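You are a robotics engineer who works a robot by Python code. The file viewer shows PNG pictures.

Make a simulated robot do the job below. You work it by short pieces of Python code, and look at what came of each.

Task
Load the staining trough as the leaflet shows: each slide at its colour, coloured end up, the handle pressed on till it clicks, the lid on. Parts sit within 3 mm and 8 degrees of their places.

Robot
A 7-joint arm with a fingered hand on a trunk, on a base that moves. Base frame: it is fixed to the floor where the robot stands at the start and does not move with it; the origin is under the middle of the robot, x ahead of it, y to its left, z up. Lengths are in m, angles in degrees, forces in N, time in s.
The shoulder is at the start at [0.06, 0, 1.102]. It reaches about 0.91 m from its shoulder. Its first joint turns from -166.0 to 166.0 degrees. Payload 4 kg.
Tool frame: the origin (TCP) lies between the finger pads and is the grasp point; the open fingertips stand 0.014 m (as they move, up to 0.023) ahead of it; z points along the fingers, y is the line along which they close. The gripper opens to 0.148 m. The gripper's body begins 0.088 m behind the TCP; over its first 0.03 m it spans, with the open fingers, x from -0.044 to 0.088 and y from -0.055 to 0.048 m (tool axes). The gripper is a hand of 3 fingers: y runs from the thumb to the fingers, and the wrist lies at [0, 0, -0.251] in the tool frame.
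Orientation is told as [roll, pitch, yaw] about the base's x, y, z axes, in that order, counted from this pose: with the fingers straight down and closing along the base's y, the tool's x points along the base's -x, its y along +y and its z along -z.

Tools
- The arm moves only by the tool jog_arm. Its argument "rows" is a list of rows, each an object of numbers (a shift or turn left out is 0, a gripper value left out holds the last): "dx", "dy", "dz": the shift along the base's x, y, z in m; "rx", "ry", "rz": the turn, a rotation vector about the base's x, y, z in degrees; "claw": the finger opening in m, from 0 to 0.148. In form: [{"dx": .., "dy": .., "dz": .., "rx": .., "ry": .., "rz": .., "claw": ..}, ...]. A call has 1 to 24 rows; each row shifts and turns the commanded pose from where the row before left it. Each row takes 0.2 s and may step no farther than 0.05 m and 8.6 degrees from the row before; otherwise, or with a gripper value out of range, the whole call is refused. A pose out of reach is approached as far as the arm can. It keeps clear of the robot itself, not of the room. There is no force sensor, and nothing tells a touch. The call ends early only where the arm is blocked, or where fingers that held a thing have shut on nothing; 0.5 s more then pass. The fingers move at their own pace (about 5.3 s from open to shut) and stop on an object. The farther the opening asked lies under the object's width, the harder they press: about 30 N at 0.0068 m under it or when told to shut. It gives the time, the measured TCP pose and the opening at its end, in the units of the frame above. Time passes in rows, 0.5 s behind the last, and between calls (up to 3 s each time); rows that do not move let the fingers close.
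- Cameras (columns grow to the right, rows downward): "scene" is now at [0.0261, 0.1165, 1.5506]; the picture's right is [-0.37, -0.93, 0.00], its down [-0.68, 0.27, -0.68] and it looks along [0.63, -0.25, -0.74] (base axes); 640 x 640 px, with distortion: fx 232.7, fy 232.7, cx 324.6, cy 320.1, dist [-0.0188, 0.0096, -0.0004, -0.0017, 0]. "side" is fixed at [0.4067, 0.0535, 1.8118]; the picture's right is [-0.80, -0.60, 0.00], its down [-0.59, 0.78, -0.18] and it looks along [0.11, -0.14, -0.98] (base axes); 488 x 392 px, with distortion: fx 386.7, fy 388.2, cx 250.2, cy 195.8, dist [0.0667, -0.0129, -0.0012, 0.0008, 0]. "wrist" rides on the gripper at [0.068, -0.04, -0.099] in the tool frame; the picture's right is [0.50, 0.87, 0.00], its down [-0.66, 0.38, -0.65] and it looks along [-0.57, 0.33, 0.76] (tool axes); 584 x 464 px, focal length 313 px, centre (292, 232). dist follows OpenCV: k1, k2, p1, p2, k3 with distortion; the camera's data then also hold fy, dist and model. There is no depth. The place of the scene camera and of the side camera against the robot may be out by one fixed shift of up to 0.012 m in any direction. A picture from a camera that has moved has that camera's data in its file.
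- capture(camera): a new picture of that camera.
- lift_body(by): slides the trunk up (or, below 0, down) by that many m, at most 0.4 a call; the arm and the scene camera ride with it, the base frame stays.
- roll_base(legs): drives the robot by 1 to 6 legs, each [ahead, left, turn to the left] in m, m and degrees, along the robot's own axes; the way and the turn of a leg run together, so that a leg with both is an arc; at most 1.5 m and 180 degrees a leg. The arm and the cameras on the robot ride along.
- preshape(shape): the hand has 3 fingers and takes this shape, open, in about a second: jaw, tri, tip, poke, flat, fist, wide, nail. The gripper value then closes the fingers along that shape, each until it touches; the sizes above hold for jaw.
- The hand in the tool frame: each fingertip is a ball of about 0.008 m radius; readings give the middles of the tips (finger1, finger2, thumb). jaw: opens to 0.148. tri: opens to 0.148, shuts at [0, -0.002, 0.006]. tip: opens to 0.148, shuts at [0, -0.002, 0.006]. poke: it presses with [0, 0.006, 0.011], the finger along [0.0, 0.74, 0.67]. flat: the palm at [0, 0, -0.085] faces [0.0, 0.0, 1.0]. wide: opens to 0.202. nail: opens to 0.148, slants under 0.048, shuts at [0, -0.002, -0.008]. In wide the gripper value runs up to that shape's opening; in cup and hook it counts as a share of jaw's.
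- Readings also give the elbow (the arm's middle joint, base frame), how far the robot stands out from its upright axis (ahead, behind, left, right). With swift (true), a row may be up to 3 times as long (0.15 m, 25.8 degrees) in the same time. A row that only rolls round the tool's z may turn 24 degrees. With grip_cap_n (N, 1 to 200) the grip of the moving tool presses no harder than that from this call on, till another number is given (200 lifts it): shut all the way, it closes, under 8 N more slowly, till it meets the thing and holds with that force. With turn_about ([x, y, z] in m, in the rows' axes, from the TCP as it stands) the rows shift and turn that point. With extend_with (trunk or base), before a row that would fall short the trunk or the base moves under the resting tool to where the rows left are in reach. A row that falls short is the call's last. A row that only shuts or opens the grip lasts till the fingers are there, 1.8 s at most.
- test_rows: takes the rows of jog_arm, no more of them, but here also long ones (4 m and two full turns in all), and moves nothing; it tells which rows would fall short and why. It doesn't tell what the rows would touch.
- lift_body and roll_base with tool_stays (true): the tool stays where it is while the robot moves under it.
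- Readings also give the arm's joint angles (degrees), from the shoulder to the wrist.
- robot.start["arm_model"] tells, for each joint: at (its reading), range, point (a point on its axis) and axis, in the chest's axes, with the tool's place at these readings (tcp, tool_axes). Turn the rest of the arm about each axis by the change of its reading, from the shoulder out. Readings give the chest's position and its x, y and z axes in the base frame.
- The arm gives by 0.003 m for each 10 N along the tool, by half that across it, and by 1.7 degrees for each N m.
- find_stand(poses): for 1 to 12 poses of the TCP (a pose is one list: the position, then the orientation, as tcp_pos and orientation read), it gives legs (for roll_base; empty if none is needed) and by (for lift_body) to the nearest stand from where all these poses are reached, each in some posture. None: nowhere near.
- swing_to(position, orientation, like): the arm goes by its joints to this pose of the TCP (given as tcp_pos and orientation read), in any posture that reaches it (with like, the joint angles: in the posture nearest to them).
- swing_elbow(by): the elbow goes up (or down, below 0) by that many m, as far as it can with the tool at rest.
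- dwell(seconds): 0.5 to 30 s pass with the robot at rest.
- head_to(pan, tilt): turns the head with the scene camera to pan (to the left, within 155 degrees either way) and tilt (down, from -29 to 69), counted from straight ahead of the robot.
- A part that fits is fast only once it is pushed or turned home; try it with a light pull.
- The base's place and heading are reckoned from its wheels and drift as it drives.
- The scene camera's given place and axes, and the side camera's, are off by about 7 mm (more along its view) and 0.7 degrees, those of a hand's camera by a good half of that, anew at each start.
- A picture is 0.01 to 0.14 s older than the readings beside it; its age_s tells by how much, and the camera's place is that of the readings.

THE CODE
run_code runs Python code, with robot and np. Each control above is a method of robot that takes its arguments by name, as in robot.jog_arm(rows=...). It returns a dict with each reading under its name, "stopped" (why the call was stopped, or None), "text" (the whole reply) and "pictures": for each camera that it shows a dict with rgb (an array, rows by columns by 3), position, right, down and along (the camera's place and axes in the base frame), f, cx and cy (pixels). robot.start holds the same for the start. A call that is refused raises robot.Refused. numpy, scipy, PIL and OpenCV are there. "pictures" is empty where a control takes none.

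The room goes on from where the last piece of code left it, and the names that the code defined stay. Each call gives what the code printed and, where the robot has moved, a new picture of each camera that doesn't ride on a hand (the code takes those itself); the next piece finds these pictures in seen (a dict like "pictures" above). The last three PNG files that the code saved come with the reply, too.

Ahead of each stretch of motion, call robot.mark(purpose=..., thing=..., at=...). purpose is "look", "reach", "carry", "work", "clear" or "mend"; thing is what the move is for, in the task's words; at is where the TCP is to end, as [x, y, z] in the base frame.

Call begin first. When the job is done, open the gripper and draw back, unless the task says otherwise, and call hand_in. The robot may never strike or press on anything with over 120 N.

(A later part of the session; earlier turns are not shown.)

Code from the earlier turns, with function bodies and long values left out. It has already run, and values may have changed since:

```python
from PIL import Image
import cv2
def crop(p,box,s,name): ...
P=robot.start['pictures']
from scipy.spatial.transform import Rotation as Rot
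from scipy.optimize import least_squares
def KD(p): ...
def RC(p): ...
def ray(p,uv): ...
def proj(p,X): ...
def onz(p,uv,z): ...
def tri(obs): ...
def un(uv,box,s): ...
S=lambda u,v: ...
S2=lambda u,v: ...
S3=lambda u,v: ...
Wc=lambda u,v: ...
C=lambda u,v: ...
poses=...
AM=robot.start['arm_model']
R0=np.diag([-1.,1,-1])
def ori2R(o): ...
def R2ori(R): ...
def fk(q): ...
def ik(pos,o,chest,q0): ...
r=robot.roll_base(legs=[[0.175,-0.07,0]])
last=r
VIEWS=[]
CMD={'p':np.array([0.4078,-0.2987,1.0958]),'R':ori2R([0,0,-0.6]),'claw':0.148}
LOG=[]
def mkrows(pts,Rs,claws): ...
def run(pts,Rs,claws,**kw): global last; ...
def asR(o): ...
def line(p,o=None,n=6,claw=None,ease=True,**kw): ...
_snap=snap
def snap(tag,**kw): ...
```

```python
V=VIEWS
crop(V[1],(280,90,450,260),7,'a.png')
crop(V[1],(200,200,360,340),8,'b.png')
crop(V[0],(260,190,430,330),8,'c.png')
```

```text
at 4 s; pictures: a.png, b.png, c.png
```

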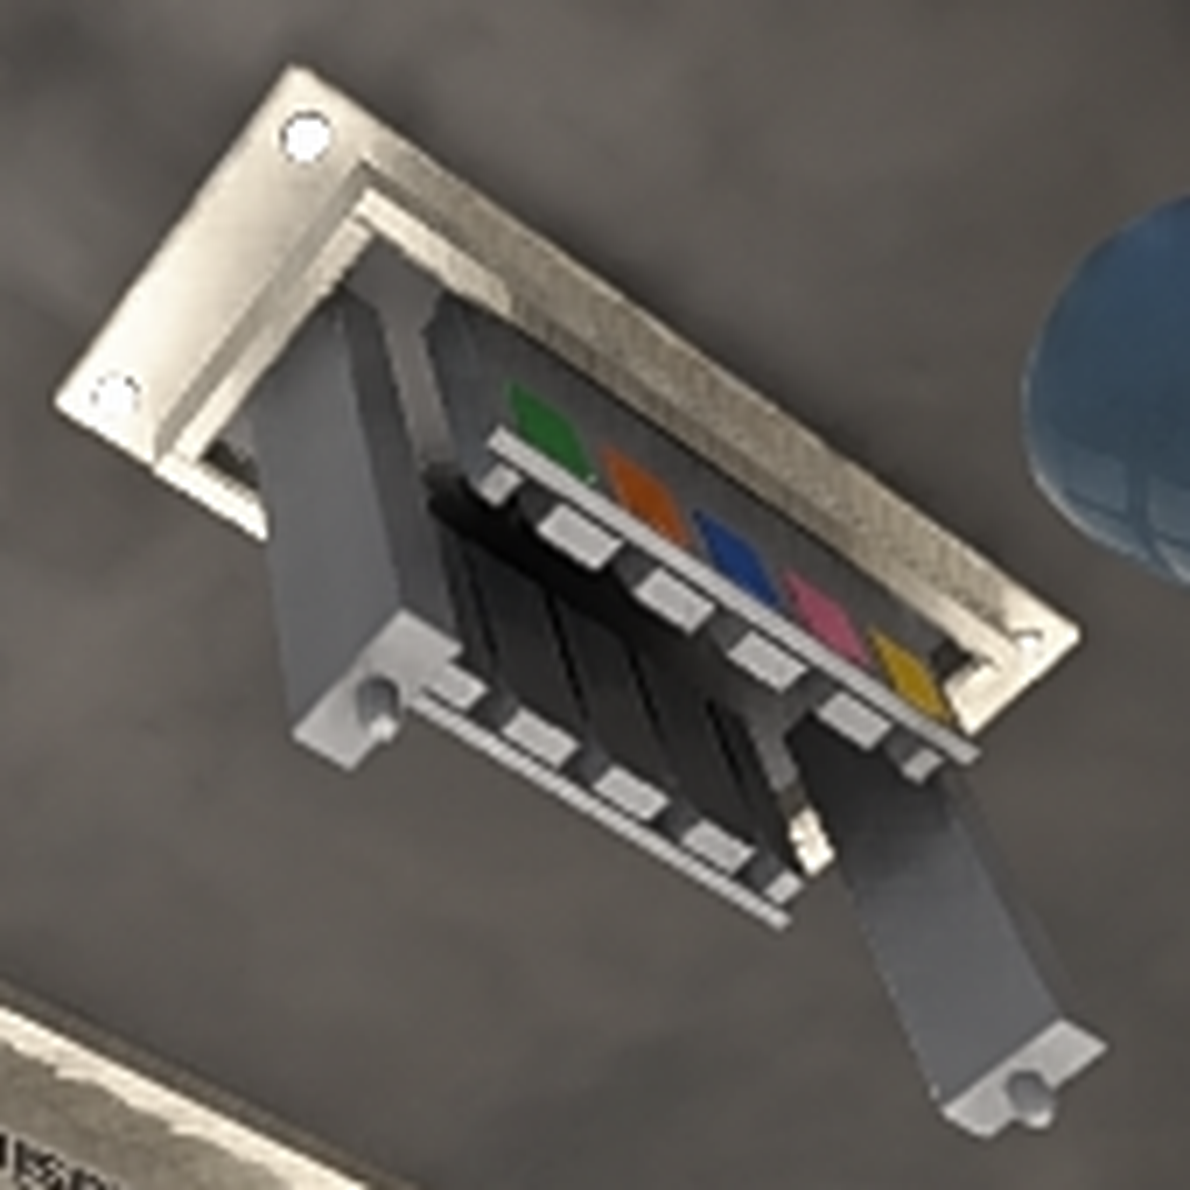

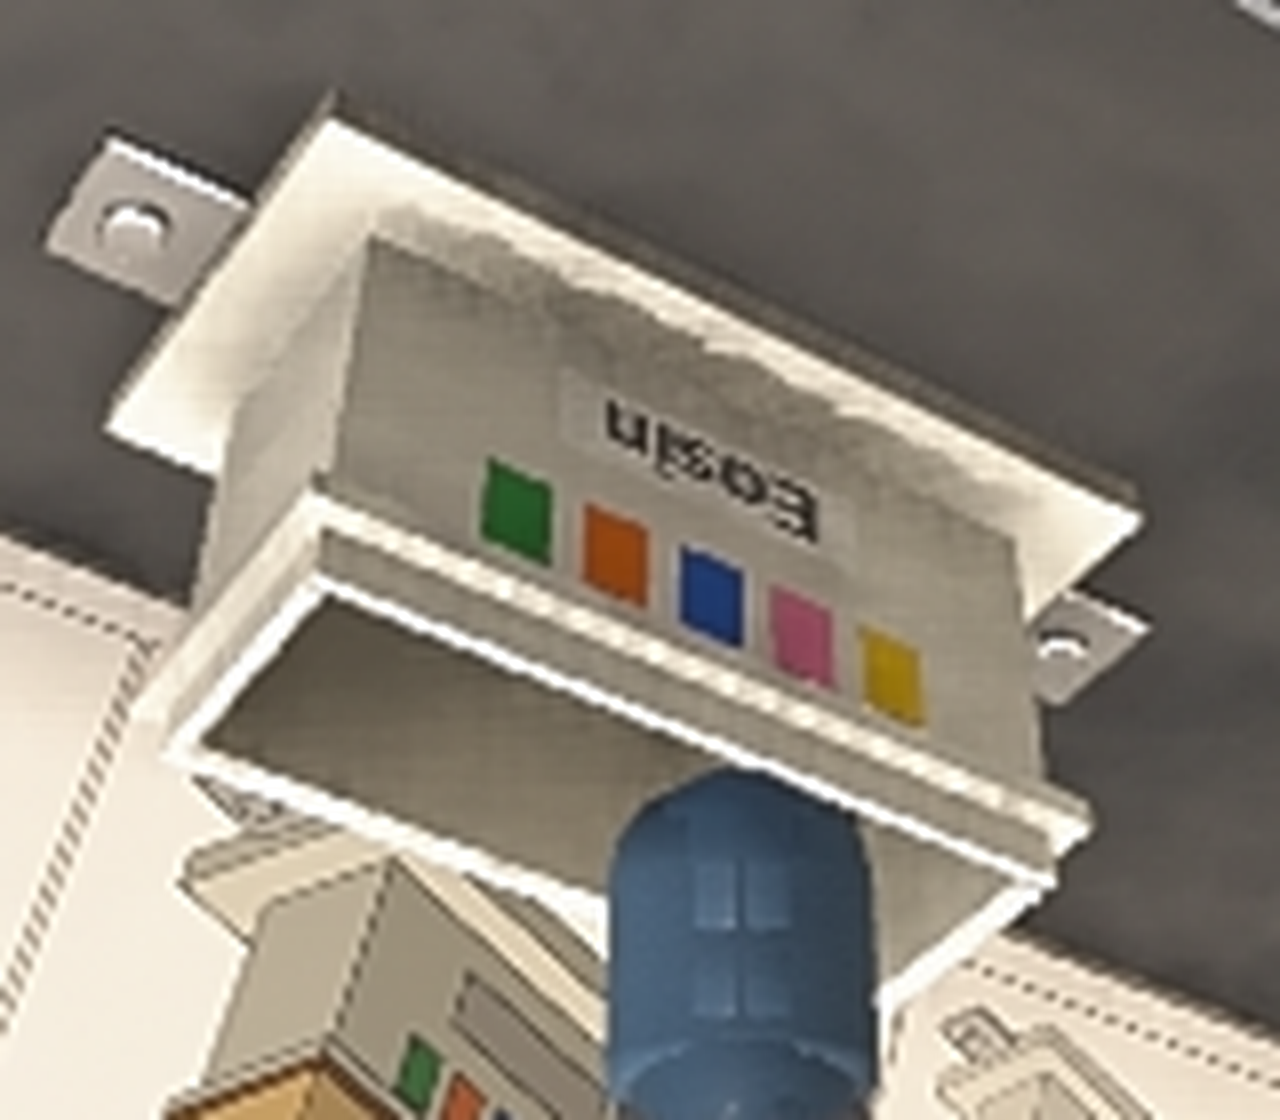

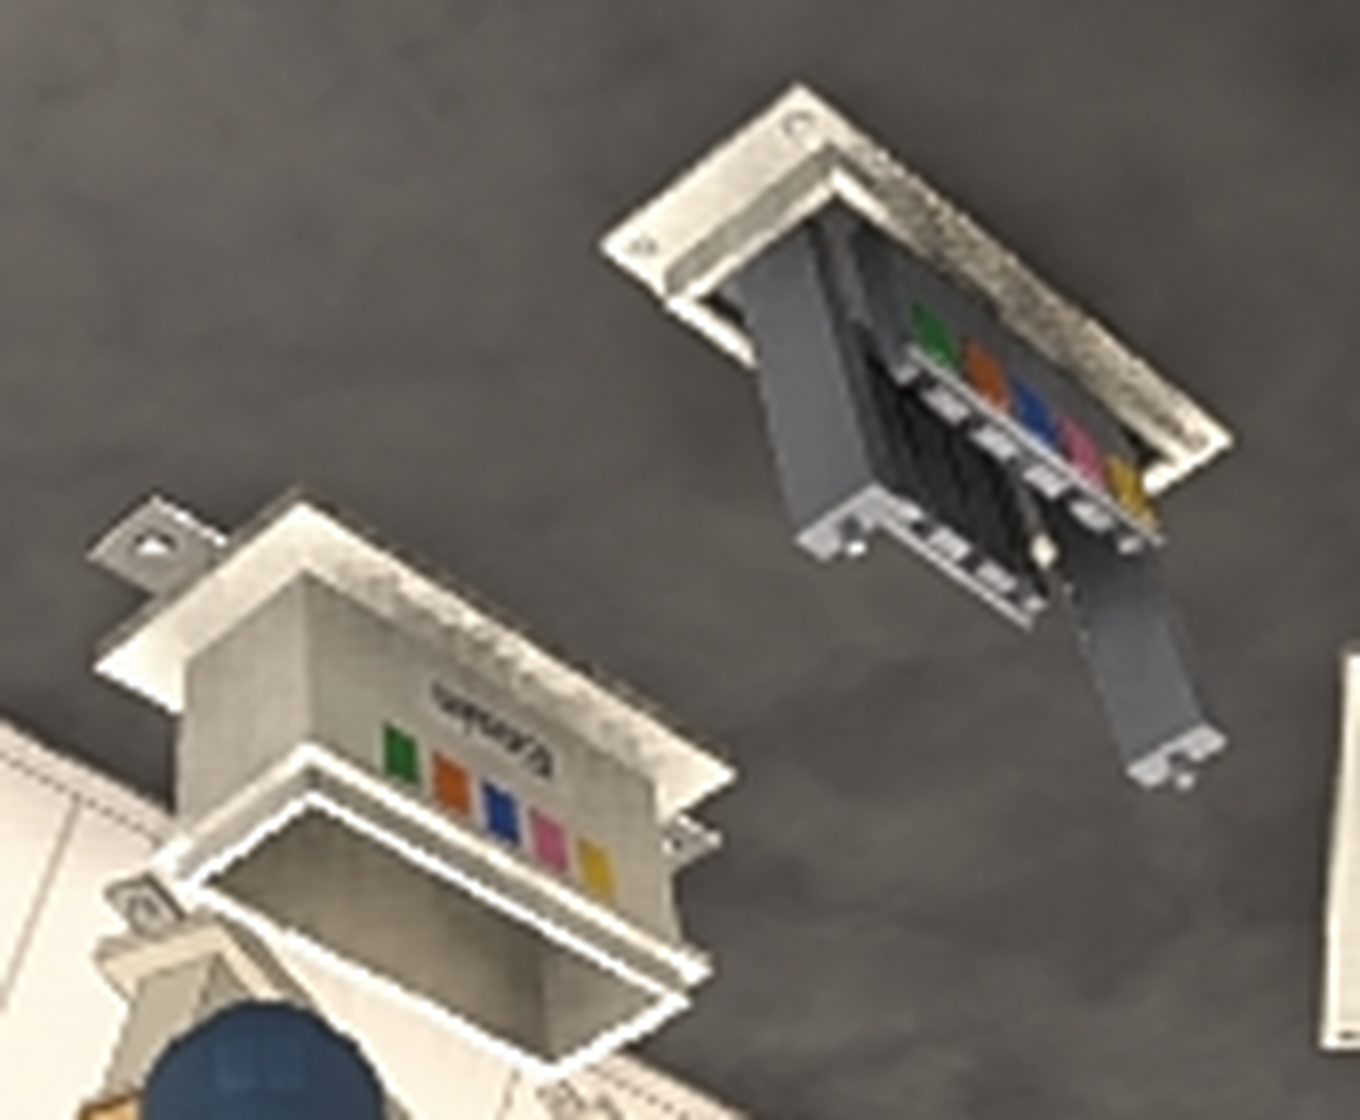

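```python
A=lambda u,v:(V[1],un((u,v),(280,90),7))
B=lambda u,v:(V[1],un((u,v),(200,200),8))
Z=lambda u,v:(V[0],un((u,v),(260,190),8))
F={'rFR':[A(293,66),Z(799,85)],'rFL':[A(1081,636),Z(1233,439)],'rBR':[A(54,403),Z(599,245)],
'pR_FO':[A(402,610),Z(869,482)],'pR_BO':[A(292,735),Z(796,541)],'pR_BI':[A(349,770),Z(823,561)],'pinR':[A(383,730),Z(856,546)],
'pL_FI':[A(1062,1019),Z(1205,724)],'pL_FO':[A(1107,1046),Z(1228,741)],'pL_BI':[A(940,1112),Z(1126,771)],'pL_BO':[A(986,1139),Z(1150,788)],'pinL':[A(1042,1116),Z(1184,780)],
'wF_R':[A(500,427),Z(915,347)],'wF_L':[A(982,752),Z(1163,541)],'wB_L':[A(783,928),Z(1029,630)],
'tFR':[B(331,119),Z(301,503)],'tFL':[B(1143,519),Z(738,776)],'tBR':[B(105,428),Z(94,668)],
'rimFR':[B(320,572),Z(311,790)],'rimFL':[B(1058,882),Z(691,1001)],'rimBR':[B(162,752),Z(170,889)],
'inFR':[B(330,596),Z(313,808)],'inBR':[B(200,745),Z(203,884)],'inFL':[B(1020,884),Z(660,1001)],
'ledgeFR':[B(314,486),Z(305,743)],'ledgeFL':[B(1094,828),Z(713,970)],
'tgreen':[B(516,512),Z(400,756)],'tblue':[B(712,597),Z(501,815)],'tyel':[B(893,677),Z(595,871)]}
a=np.radians(-11.5);ex=np.array([np.cos(a),np.sin(a),0]);ey=np.array([-np.sin(a),np.cos(a),0])
for k,o in F.items():
    X,e=tri(o); print(k,X,e,'loc',round(X@ex,4),round(X@ey,4))
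```

```text
rFR [ 0.53   -0.1125  0.8021] [[0.8, -0.6], [-0.5, 0.3]] loc 0.5418 -0.0045
rFL [0.563  0.0339 0.7924] [[0.4, -0.1], [-0.2, 0.0]] loc 0.5449 0.1454
rBR [ 0.5811 -0.1232  0.802 ] [[0.6, -0.7], [-0.4, 0.4]] loc 0.594 -0.0049
pR_FO [ 0.5527 -0.0958  0.8815] [[0.7, -0.7], [-0.4, 0.3]] loc 0.5607 0.0163
pR_BO [ 0.5677 -0.1011  0.8859] [[0.8, -1.0], [-0.5, 0.4]] loc 0.5764 0.0141
pR_BI [ 0.5697 -0.0935  0.8853] [[0.8, -0.9], [-0.4, 0.4]] loc 0.5769 0.022
pinR [ 0.5614 -0.094   0.8893] [[1.1, -1.3], [-0.6, 0.6]] loc 0.5688 0.0198
pL_FI [0.5788 0.0104 0.8717] [[0.5, -0.2], [-0.3, 0.1]] loc 0.5651 0.1256
pL_FO [0.5817 0.0203 0.8697] [[0.2, -0.1], [-0.1, 0.0]] loc 0.566 0.1358
pL_BI [0.595  0.0033 0.875 ] [[0.7, -0.5], [-0.4, 0.2]] loc 0.5824 0.1219
pL_BO [0.5993 0.0148 0.8716] [[0.6, -0.4], [-0.3, 0.2]] loc 0.5843 0.134
pinL [0.5926 0.0175 0.8731] [[0.3, -0.1], [-0.2, 0.1]] loc 0.5772 0.1352
wF_R [ 0.545  -0.0831  0.8462] [[0.7, -0.5], [-0.4, 0.2]] loc 0.5506 0.0272
wF_L [0.5657 0.0006 0.8373] [[-0.2, 0.1], [0.1, -0.0]] loc 0.5543 0.1134
wB_L [ 0.5985 -0.0078  0.8396] [[0.5, -0.4], [-0.3, 0.2]] loc 0.588 0.1117
tFR [ 0.6677 -0.1421  0.8091] [[0.4, -1.1], [-0.3, 0.6]] loc 0.6826 -0.0061
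tFL [ 0.6958 -0.0048  0.8088] [[0.3, -1.0], [-0.3, 0.6]] loc 0.6828 0.134
tBR [ 0.7354 -0.1573  0.8103] [[0.2, -0.9], [-0.2, 0.6]] loc 0.752 -0.0075
rimFR [ 0.6839 -0.131   0.872 ] [[0.3, -1.5], [-0.2, 0.9]] loc 0.6963 0.008
rimFL [ 0.7024 -0.0238  0.8751] [[-0.1, -1.7], [0.0, 1.0]] loc 0.6931 0.1167
rimBR [ 0.7266 -0.1402  0.8713] [[0.1, -0.9], [-0.1, 0.6]] loc 0.74 0.0075
inFR [ 0.6865 -0.1289  0.8734] [[0.2, -1.1], [-0.1, 0.7]] loc 0.6985 0.0106
inBR [ 0.7186 -0.1367  0.8744] [[0.1, -1.3], [-0.1, 0.8]] loc 0.7315 0.0094
inFL [ 0.7131 -0.0235  0.8686] [[-0.1, -1.5], [0.0, 0.9]] loc 0.7035 0.1191
ledgeFR [ 0.6808 -0.134   0.8625] [[0.2, -0.9], [-0.1, 0.5]] loc 0.6938 0.0044
ledgeFL [ 0.6992 -0.019   0.8673] [[-0.0, -1.6], [-0.0, 1.0]] loc 0.689 0.1207
tgreen [ 0.688  -0.1064  0.85  ] [[0.3, -1.3], [-0.2, 0.8]] loc 0.6954 0.0329
tblue [ 0.6944 -0.0766  0.8496] [[0.2, -1.2], [-0.2, 0.7]] loc 0.6957 0.0633
tyel [ 0.7017 -0.0467  0.8485] [[0.1, -1.1], [-0.1, 0.7]] loc 0.6969 0.0942
at 4 s; pictures: none, as the robot has not moved
```

```python
robot.mark(purpose='reach',thing='slide rack',at=[0.579,-0.002,0.922])
line([0.579,-0.002,0.922],[0,0,-11.5],n=8,claw=0.056)
snap('above left post');
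```

```text
t 6.0 stopped None | cmd [ 0.579 -0.002  0.922] [  0.    0.  -11.5] | read [0.5816, 0.002, 0.9214] [0.0, 0.2, -11.4] open 0.054
  tips [[0.0298, 0.0184, 0.0059], [-0.0304, 0.0176, 0.007], [0.0004, -0.036, 0.0068]] q [-3.2, 17.6, 10.7, 126.7, -5.2, 36.4, -61.8] chest [0.176, -0.0709, 1.1022]
view 2 above left post [ 0.5077 -0.0233  1.0205] [-0.3219  0.9468  0.0039] [ 0.6158  0.2126 -0.7587] noise 1.35
at 6 s; pictures: scene, side, w.png
```

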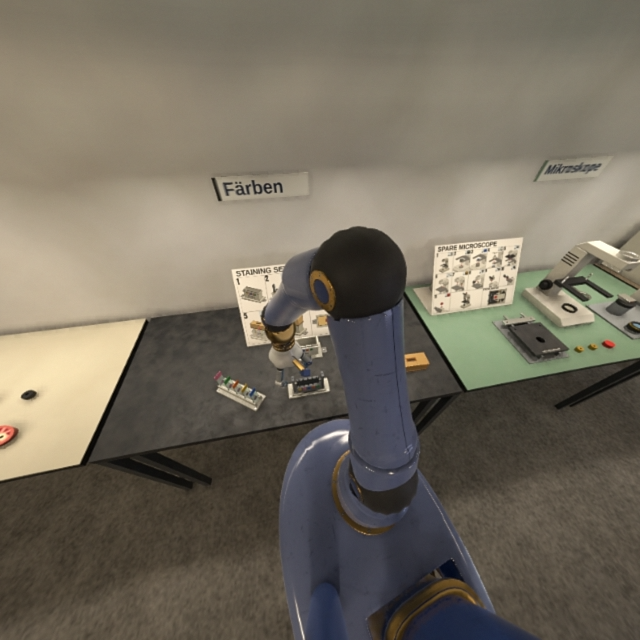

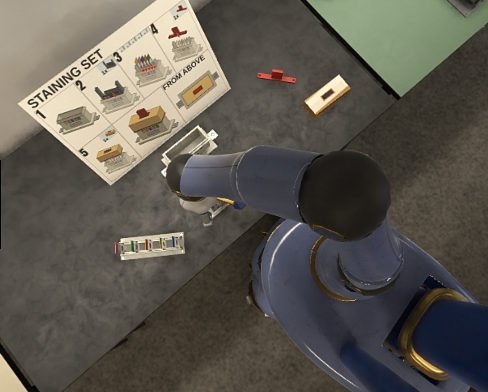

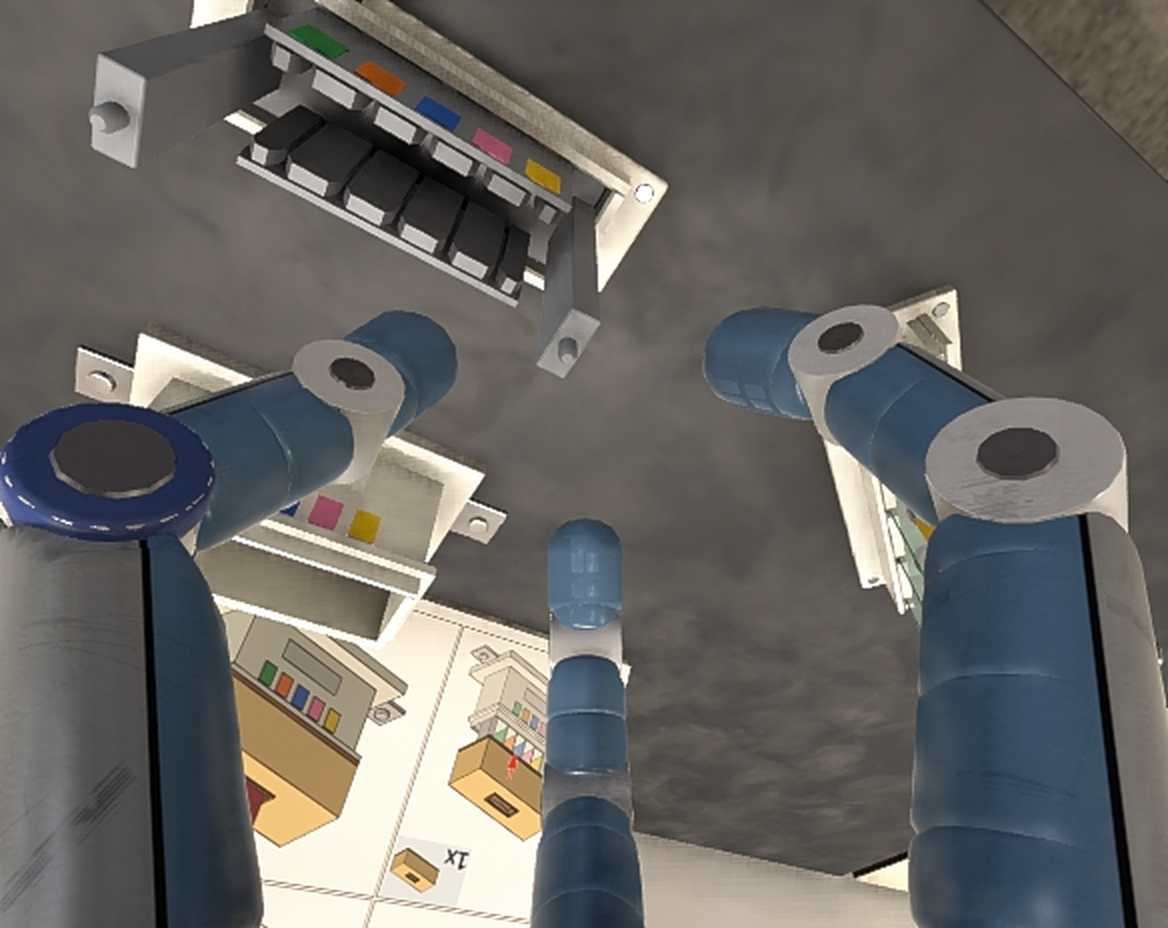

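```python
c=robot.capture(camera='wrist'); print({k:v for k,v in c.items() if k!='pictures'})
print({k:v for k,v in c['pictures']['wrist'].items() if k!='rgb'})
im2=c['pictures']['wrist']['rgb']
g=lambda im:cv2.cvtColor(im,cv2.COLOR_RGB2GRAY).astype(np.float32)
print(cv2.phaseCorrelate(g(V[2]['rgb'])[:150,40:340],g(im2)[:150,40:340]))
t=robot.test_rows(rows=[dict(dz=0.0)]); print({k:v for k,v in t.items() if k!='pictures'})
for v in V:
    R=ori2R(v['ori']); print(R.T@(v['position']-v['tcp']), (RC(v)@R).round(4).tolist())
crop(V[2],(30,0,210,120),8,'a.png')
crop(V[2],(180,40,350,200),8,'b.png')
crop(V[2],(20,150,270,340),5,'c.png')
```

```text
{'stopped': None, 'text': 'taken', 'taken': ''}
{'position': array([ 0.5077, -0.0233,  1.0205]), 'right': array([-0.3219,  0.9468,  0.0039]), 'down': array([0.7192, 0.2418, 0.6515]), 'along': array([ 0.6158,  0.2126, -0.7587]), 'f': 312.8, 'cx': 292.0, 'cy': 232.0, 'age_s': 0.036}
((0.012825239508600816, -0.005417811382542936), 0.9943943133884006)
{'stopped': None, 'text': 'every row is in reach\nfingertips at the last pose, as now bent (base frame): [[0.555, 0.023, 0.915], [0.613, 0.011, 0.915], [0.573, -0.036, 0.915]]', 'every row is in reach': '', 'fingertips at the last pose, as now bent (base frame)': [[0.555, 0.023, 0.915], [0.613, 0.011, 0.915], [0.573, -0.036, 0.915]]}
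[ 0.0667 -0.0378 -0.0977] [[0.5002, 0.8659, 0.0003], [-0.6552, 0.3787, -0.6537], [-0.5662, 0.3268, 0.7567]]
[ 0.0684 -0.0405 -0.0995] [[0.5009, 0.8655, -0.0008], [-0.6538, 0.3778, -0.6555], [-0.5671, 0.3289, 0.7552]]
[ 0.0678 -0.0394 -0.0989] [[0.5027, 0.8645, -0.0022], [-0.6549, 0.3792, -0.6537], [-0.5643, 0.3301, 0.7567]]
at 6 s; pictures: scene, side, a.png, b.png, c.png
```

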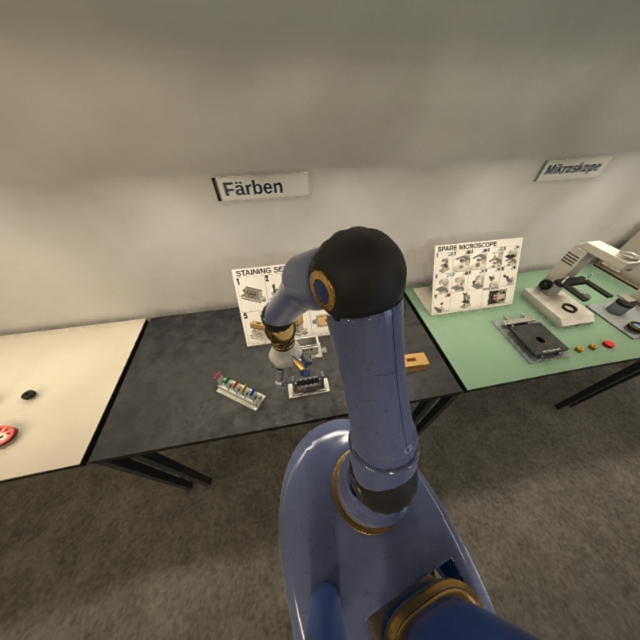

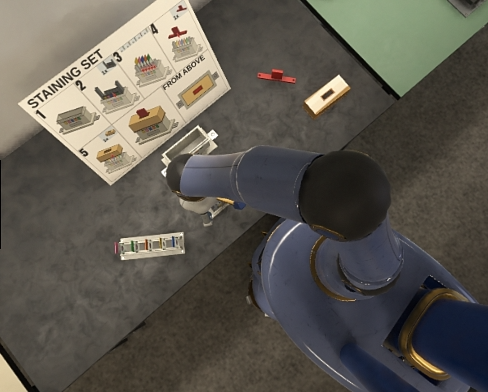

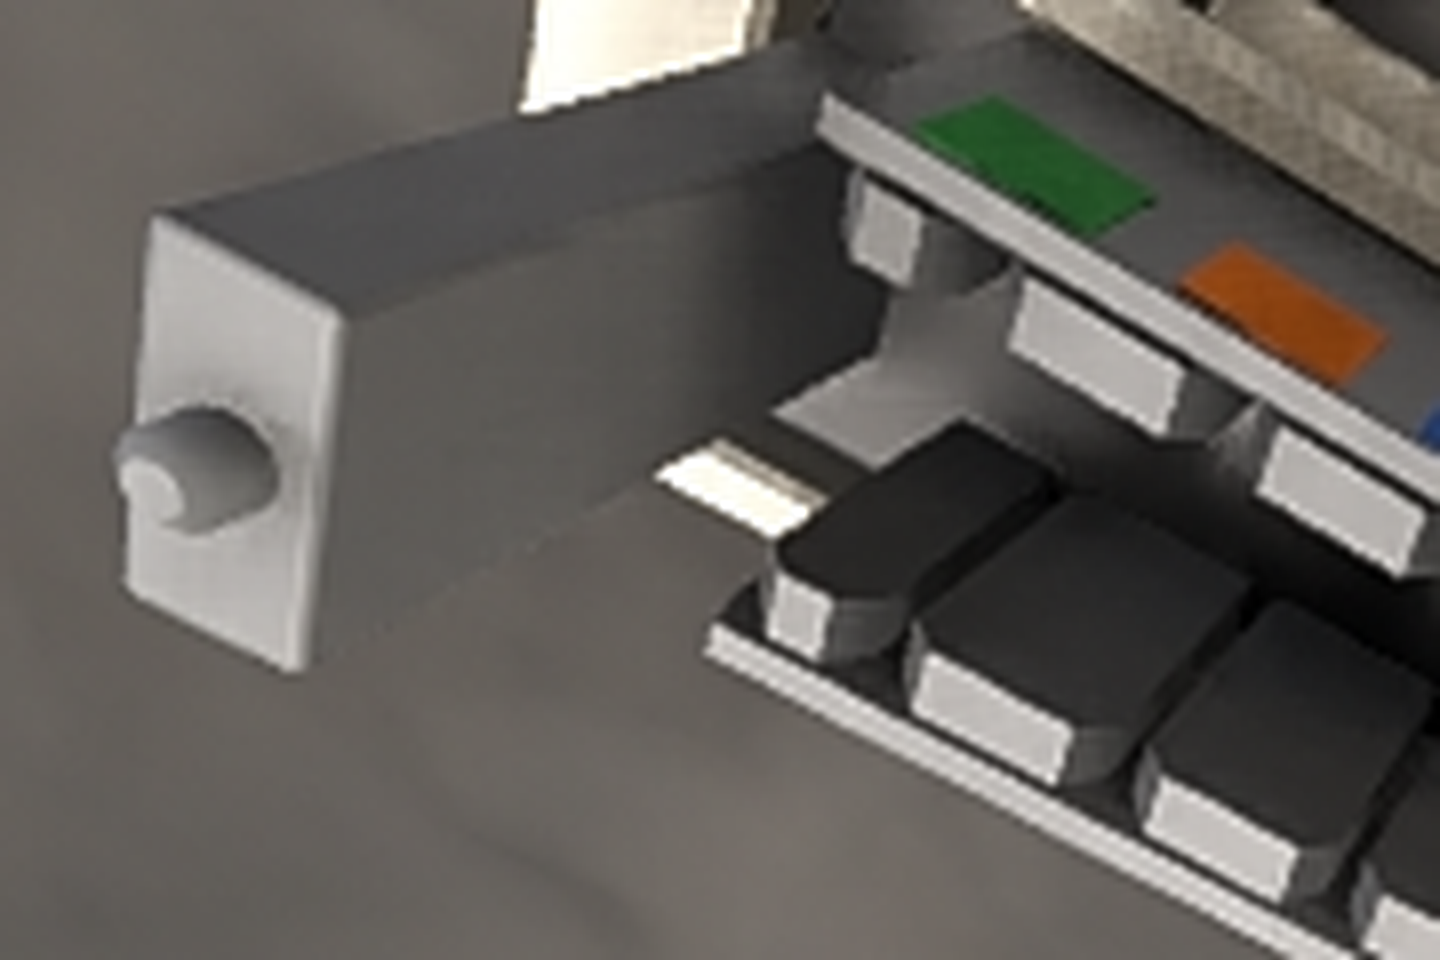

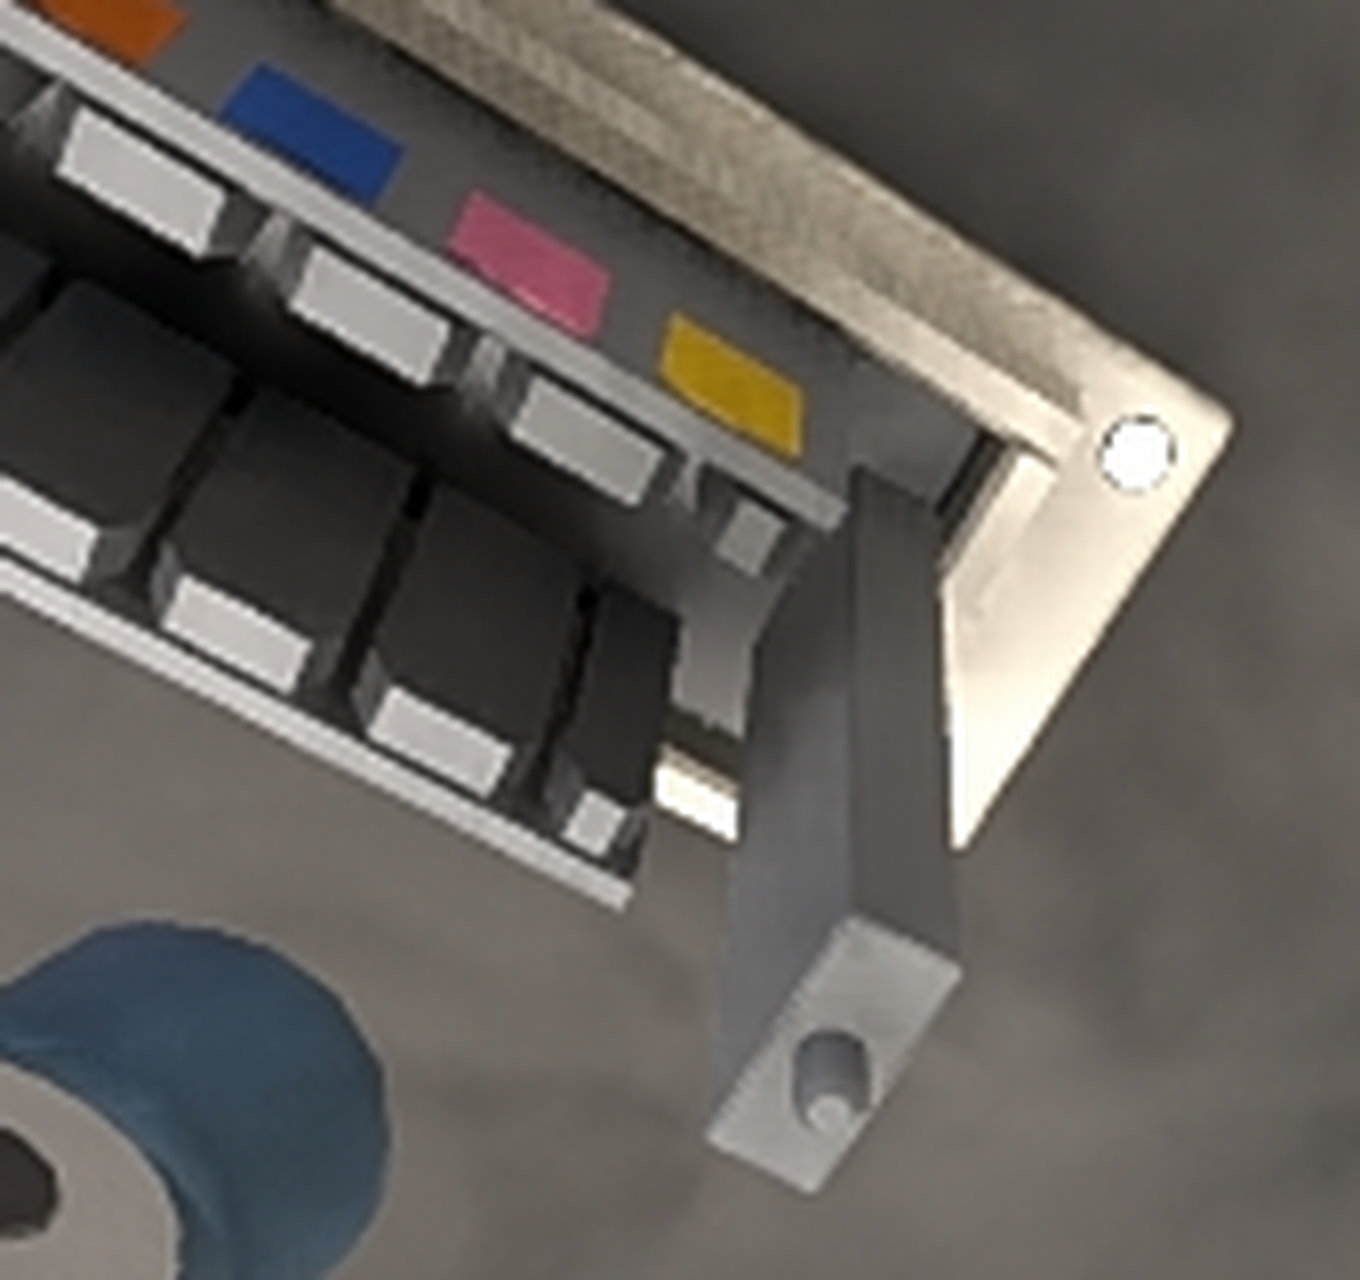

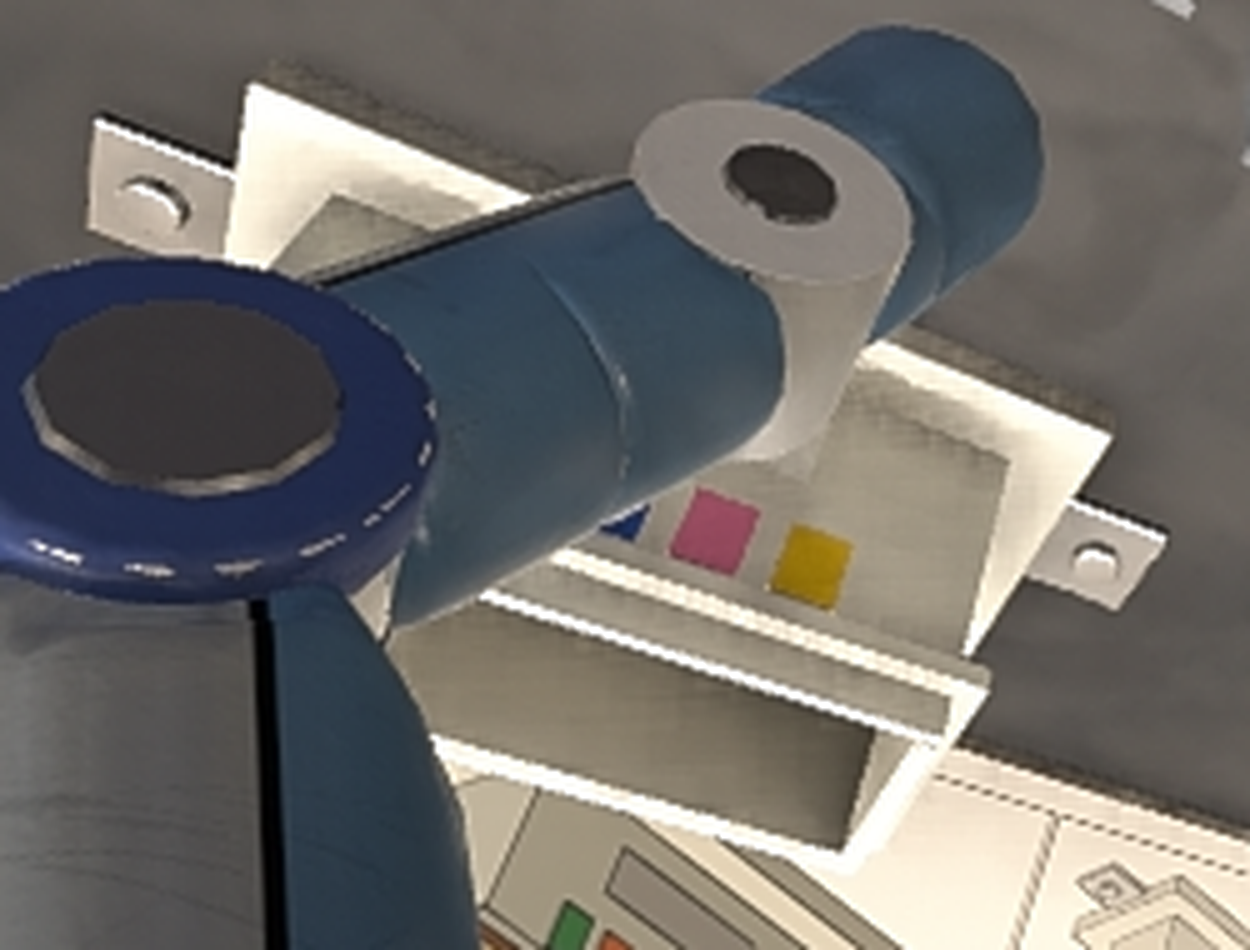

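```python
from scipy.ndimage import map_coordinates, gaussian_filter
from PIL import ImageDraw
FW=312.8;CW=np.array([292.,232.])-0.5   # pixel-centre convention
al=np.array([-0.5665,0.3271,0.7564]);al/=np.linalg.norm(al);ri=np.array([0.5,np.sqrt(3)/2,0]);ri-=al*(al@ri);ri/=np.linalg.norm(ri)
RM0=np.array([ri,np.cross(al,ri),al]);TM0=np.array([0.0682,-0.0394,-0.099])
def mount(m): return RM0@Rot.from_rotvec(m[3:6]).as_matrix().T, TM0+m[:3]
def projT(X,m):
    R,t=mount(m);Xc=(np.atleast_2d(X)-t)@R.T; return Xc[:,:2]/Xc[:,2:]*FW+CW
def ballsil(c,rad,m,ang):
    R,t=mount(m);cc=R@(c-t);d=np.linalg.norm(cc);u=cc/d
    e1=np.cross([0,1,0],u);e1/=np.linalg.norm(e1);e2=np.cross(u,e1)
    s=rad/d;D=u*np.sqrt(1-s*s)+s*(np.outer(np.cos(ang),e1)+np.outer(np.sin(ang),e2))
    return D[:,:2]/D[:,2:]*FW+CW
def show(v,box,s,name,pts=(),lines=(),gamma=1):
    rgb=v['rgb'] if gamma==1 else (255*(v['rgb']/255.)**gamma).astype(np.uint8)
    im=Image.fromarray(rgb).crop(box);im=im.resize((int(im.width*s),int(im.height*s)),Image.BICUBIC);d=ImageDraw.Draw(im)
    f=lambda q:(np.array(q)+0.5-box[:2])*s
    for q,col in pts:
        for x in f(np.atleast_2d(q)): d.ellipse([x[0]-1.5,x[1]-1.5,x[0]+1.5,x[1]+1.5],fill=col)
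    for q,col in lines: d.line([tuple(x) for x in f(q)],fill=col,width=1)
    if name: im.save(name)
    return im
def stack(ims,name,horiz=False):
    if horiz:
        o=Image.new('RGB',(sum(i.width for i in ims),max(i.height for i in ims)));x=0
        for i in ims:o.paste(i,(x,0));x+=i.width
    else:
        o=Image.new('RGB',(max(i.width for i in ims),sum(i.height for i in ims)));y=0
        for i in ims:o.paste(i,(0,y));y+=i.height
    o.save(name)
ang=np.linspace(0,2*np.pi,60)
stack([show(v,(0,80,584,370),2,None,lines=[(ballsil(c,0.008,np.zeros(6),ang),'red') for c in v['tips']]) for v in V],'a.png')
```

```text
at 6 s; pictures: a.png
```

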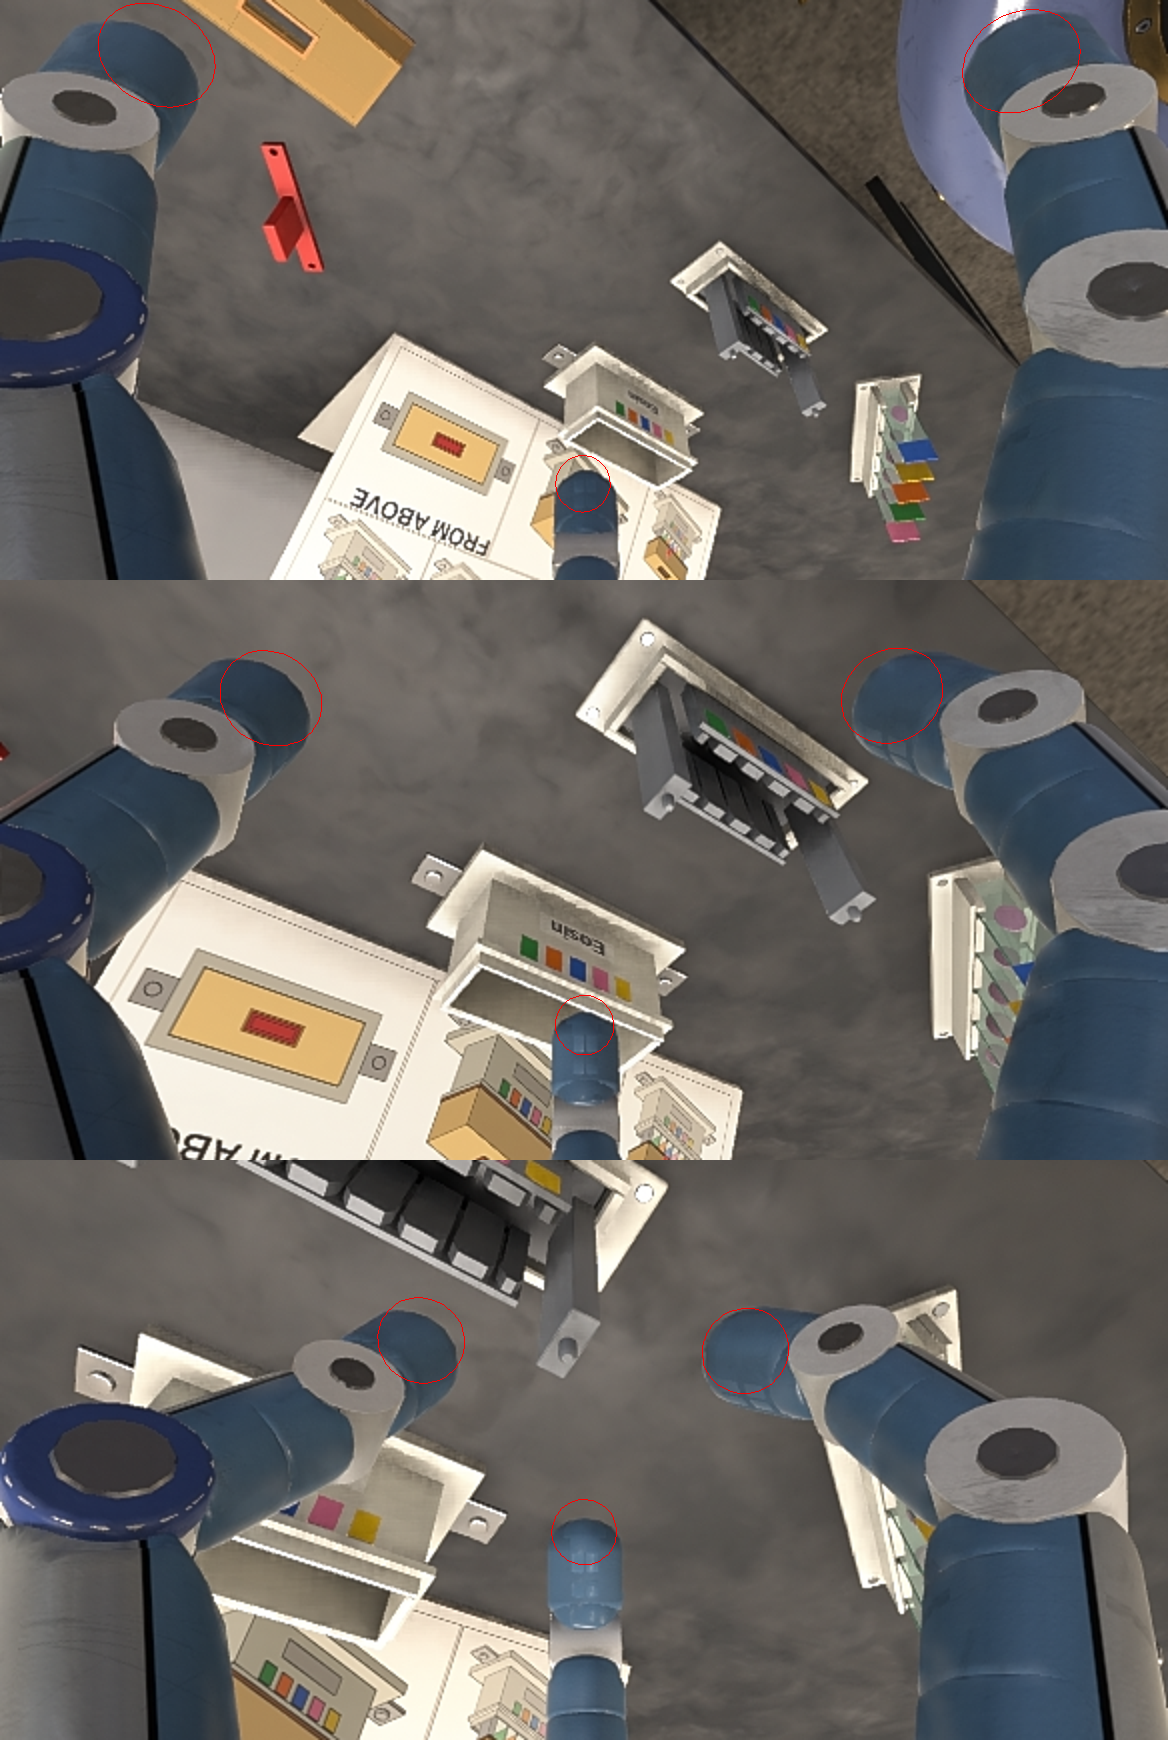

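```python
def samp(im,xy):
    return np.stack([map_coordinates(im[...,k].astype(float),[xy[...,1],xy[...,0]],order=1,mode='nearest') for k in range(3)],-1)
def nomtips(r,z=0.006): return np.array([[r*.866025,r*.5,z],[-r*.866025,r*.5,z],[0,-r,z]])
def tipedges(v,r,m,rngs):
    out=[]
    for i,c in enumerate(nomtips(r)):
        a=np.radians(np.arange(rngs[i][0],rngs[i][1],8.));s=ballsil(c,0.0085,m,a);ctr=projT(c,m)[0]
        n=s-ctr;n/=np.linalg.norm(n,axis=1)[:,None]
        t=np.arange(-7,7,0.1);xy=s[:,None]+n[:,None]*t[None,:,None];col=samp(v['rgb'],xy)
        bl=(col[...,2]-col[...,0])/(col.sum(-1)+30)
        gb=-np.gradient(gaussian_filter(bl,(0,7)),axis=1);k=gb.argmax(1)
        gm=np.linalg.norm(np.gradient(gaussian_filter(col,(0,5,0)),axis=1),axis=-1)
        gm=gm*(np.abs(t[None]-t[k][:,None])<1.5);k=gm.argmax(1)
        out.append(s+n*t[k][:,None])
    return out
m=np.r_[-RM0[1]*0.0025,0,0,0]
RNG={0:[(150,290),(190,350),(250,390)],1:[(140,290),(190,350),(245,395)],2:[(120,275),(190,350),(240,400)]}
RV={0:0.0821,1:0.063,2:0.0355}
def sphres(pts,c,rad,m):
    R,t=mount(m);cc=R@(c-t);D=np.c_[(pts-CW)/FW,np.ones(len(pts))];D/=np.linalg.norm(D,axis=1)[:,None]
    return (np.linalg.norm(np.cross(D,cc),axis=1)-rad)/np.linalg.norm(cc)*FW
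for it in range(2):
    TE={k:tipedges(V[k],RV[k],m,RNG[k]) for k in range(3)}
    def f(x):
        m=x[:6];res=[m[:3]/0.003,m[3:]/np.radians(0.3)]
        for k in range(3):
            res.append([(x[7+k]-RV[k])/0.0005])
            for i,c in enumerate(nomtips(x[7+k])): res.append(sphres(TE[k][i],c,x[6],m)/1.0)
        return np.concatenate(res)
    s=least_squares(f,np.r_[m,0.0085,[RV[k] for k in range(3)]],loss='soft_l1',x_scale=0.001);m=s.x[:6]
    print(s.x[:3],np.degrees(s.x[3:6]),s.x[6:],np.std(s.fun))
stack([show(V[k],(0,80,584,370),2,None,lines=[(ballsil(c,s.x[6],m,ang),'red') for c in nomtips(s.x[7+k])],pts=[(q,'yellow') for q in TE[k]]) for k in range(3)],'a.png')
```

```text
[0.0009 0.0018 0.0058] [ 0.4185 -0.1865  0.6495] [0.0086 0.0817 0.0634 0.0361] 1.5842877140256375
[0.0006 0.0011 0.0073] [-0.098  -0.2892  0.5787] [0.0088 0.0816 0.0635 0.0361] 0.7003877470935852
at 6 s; pictures: a.png
```

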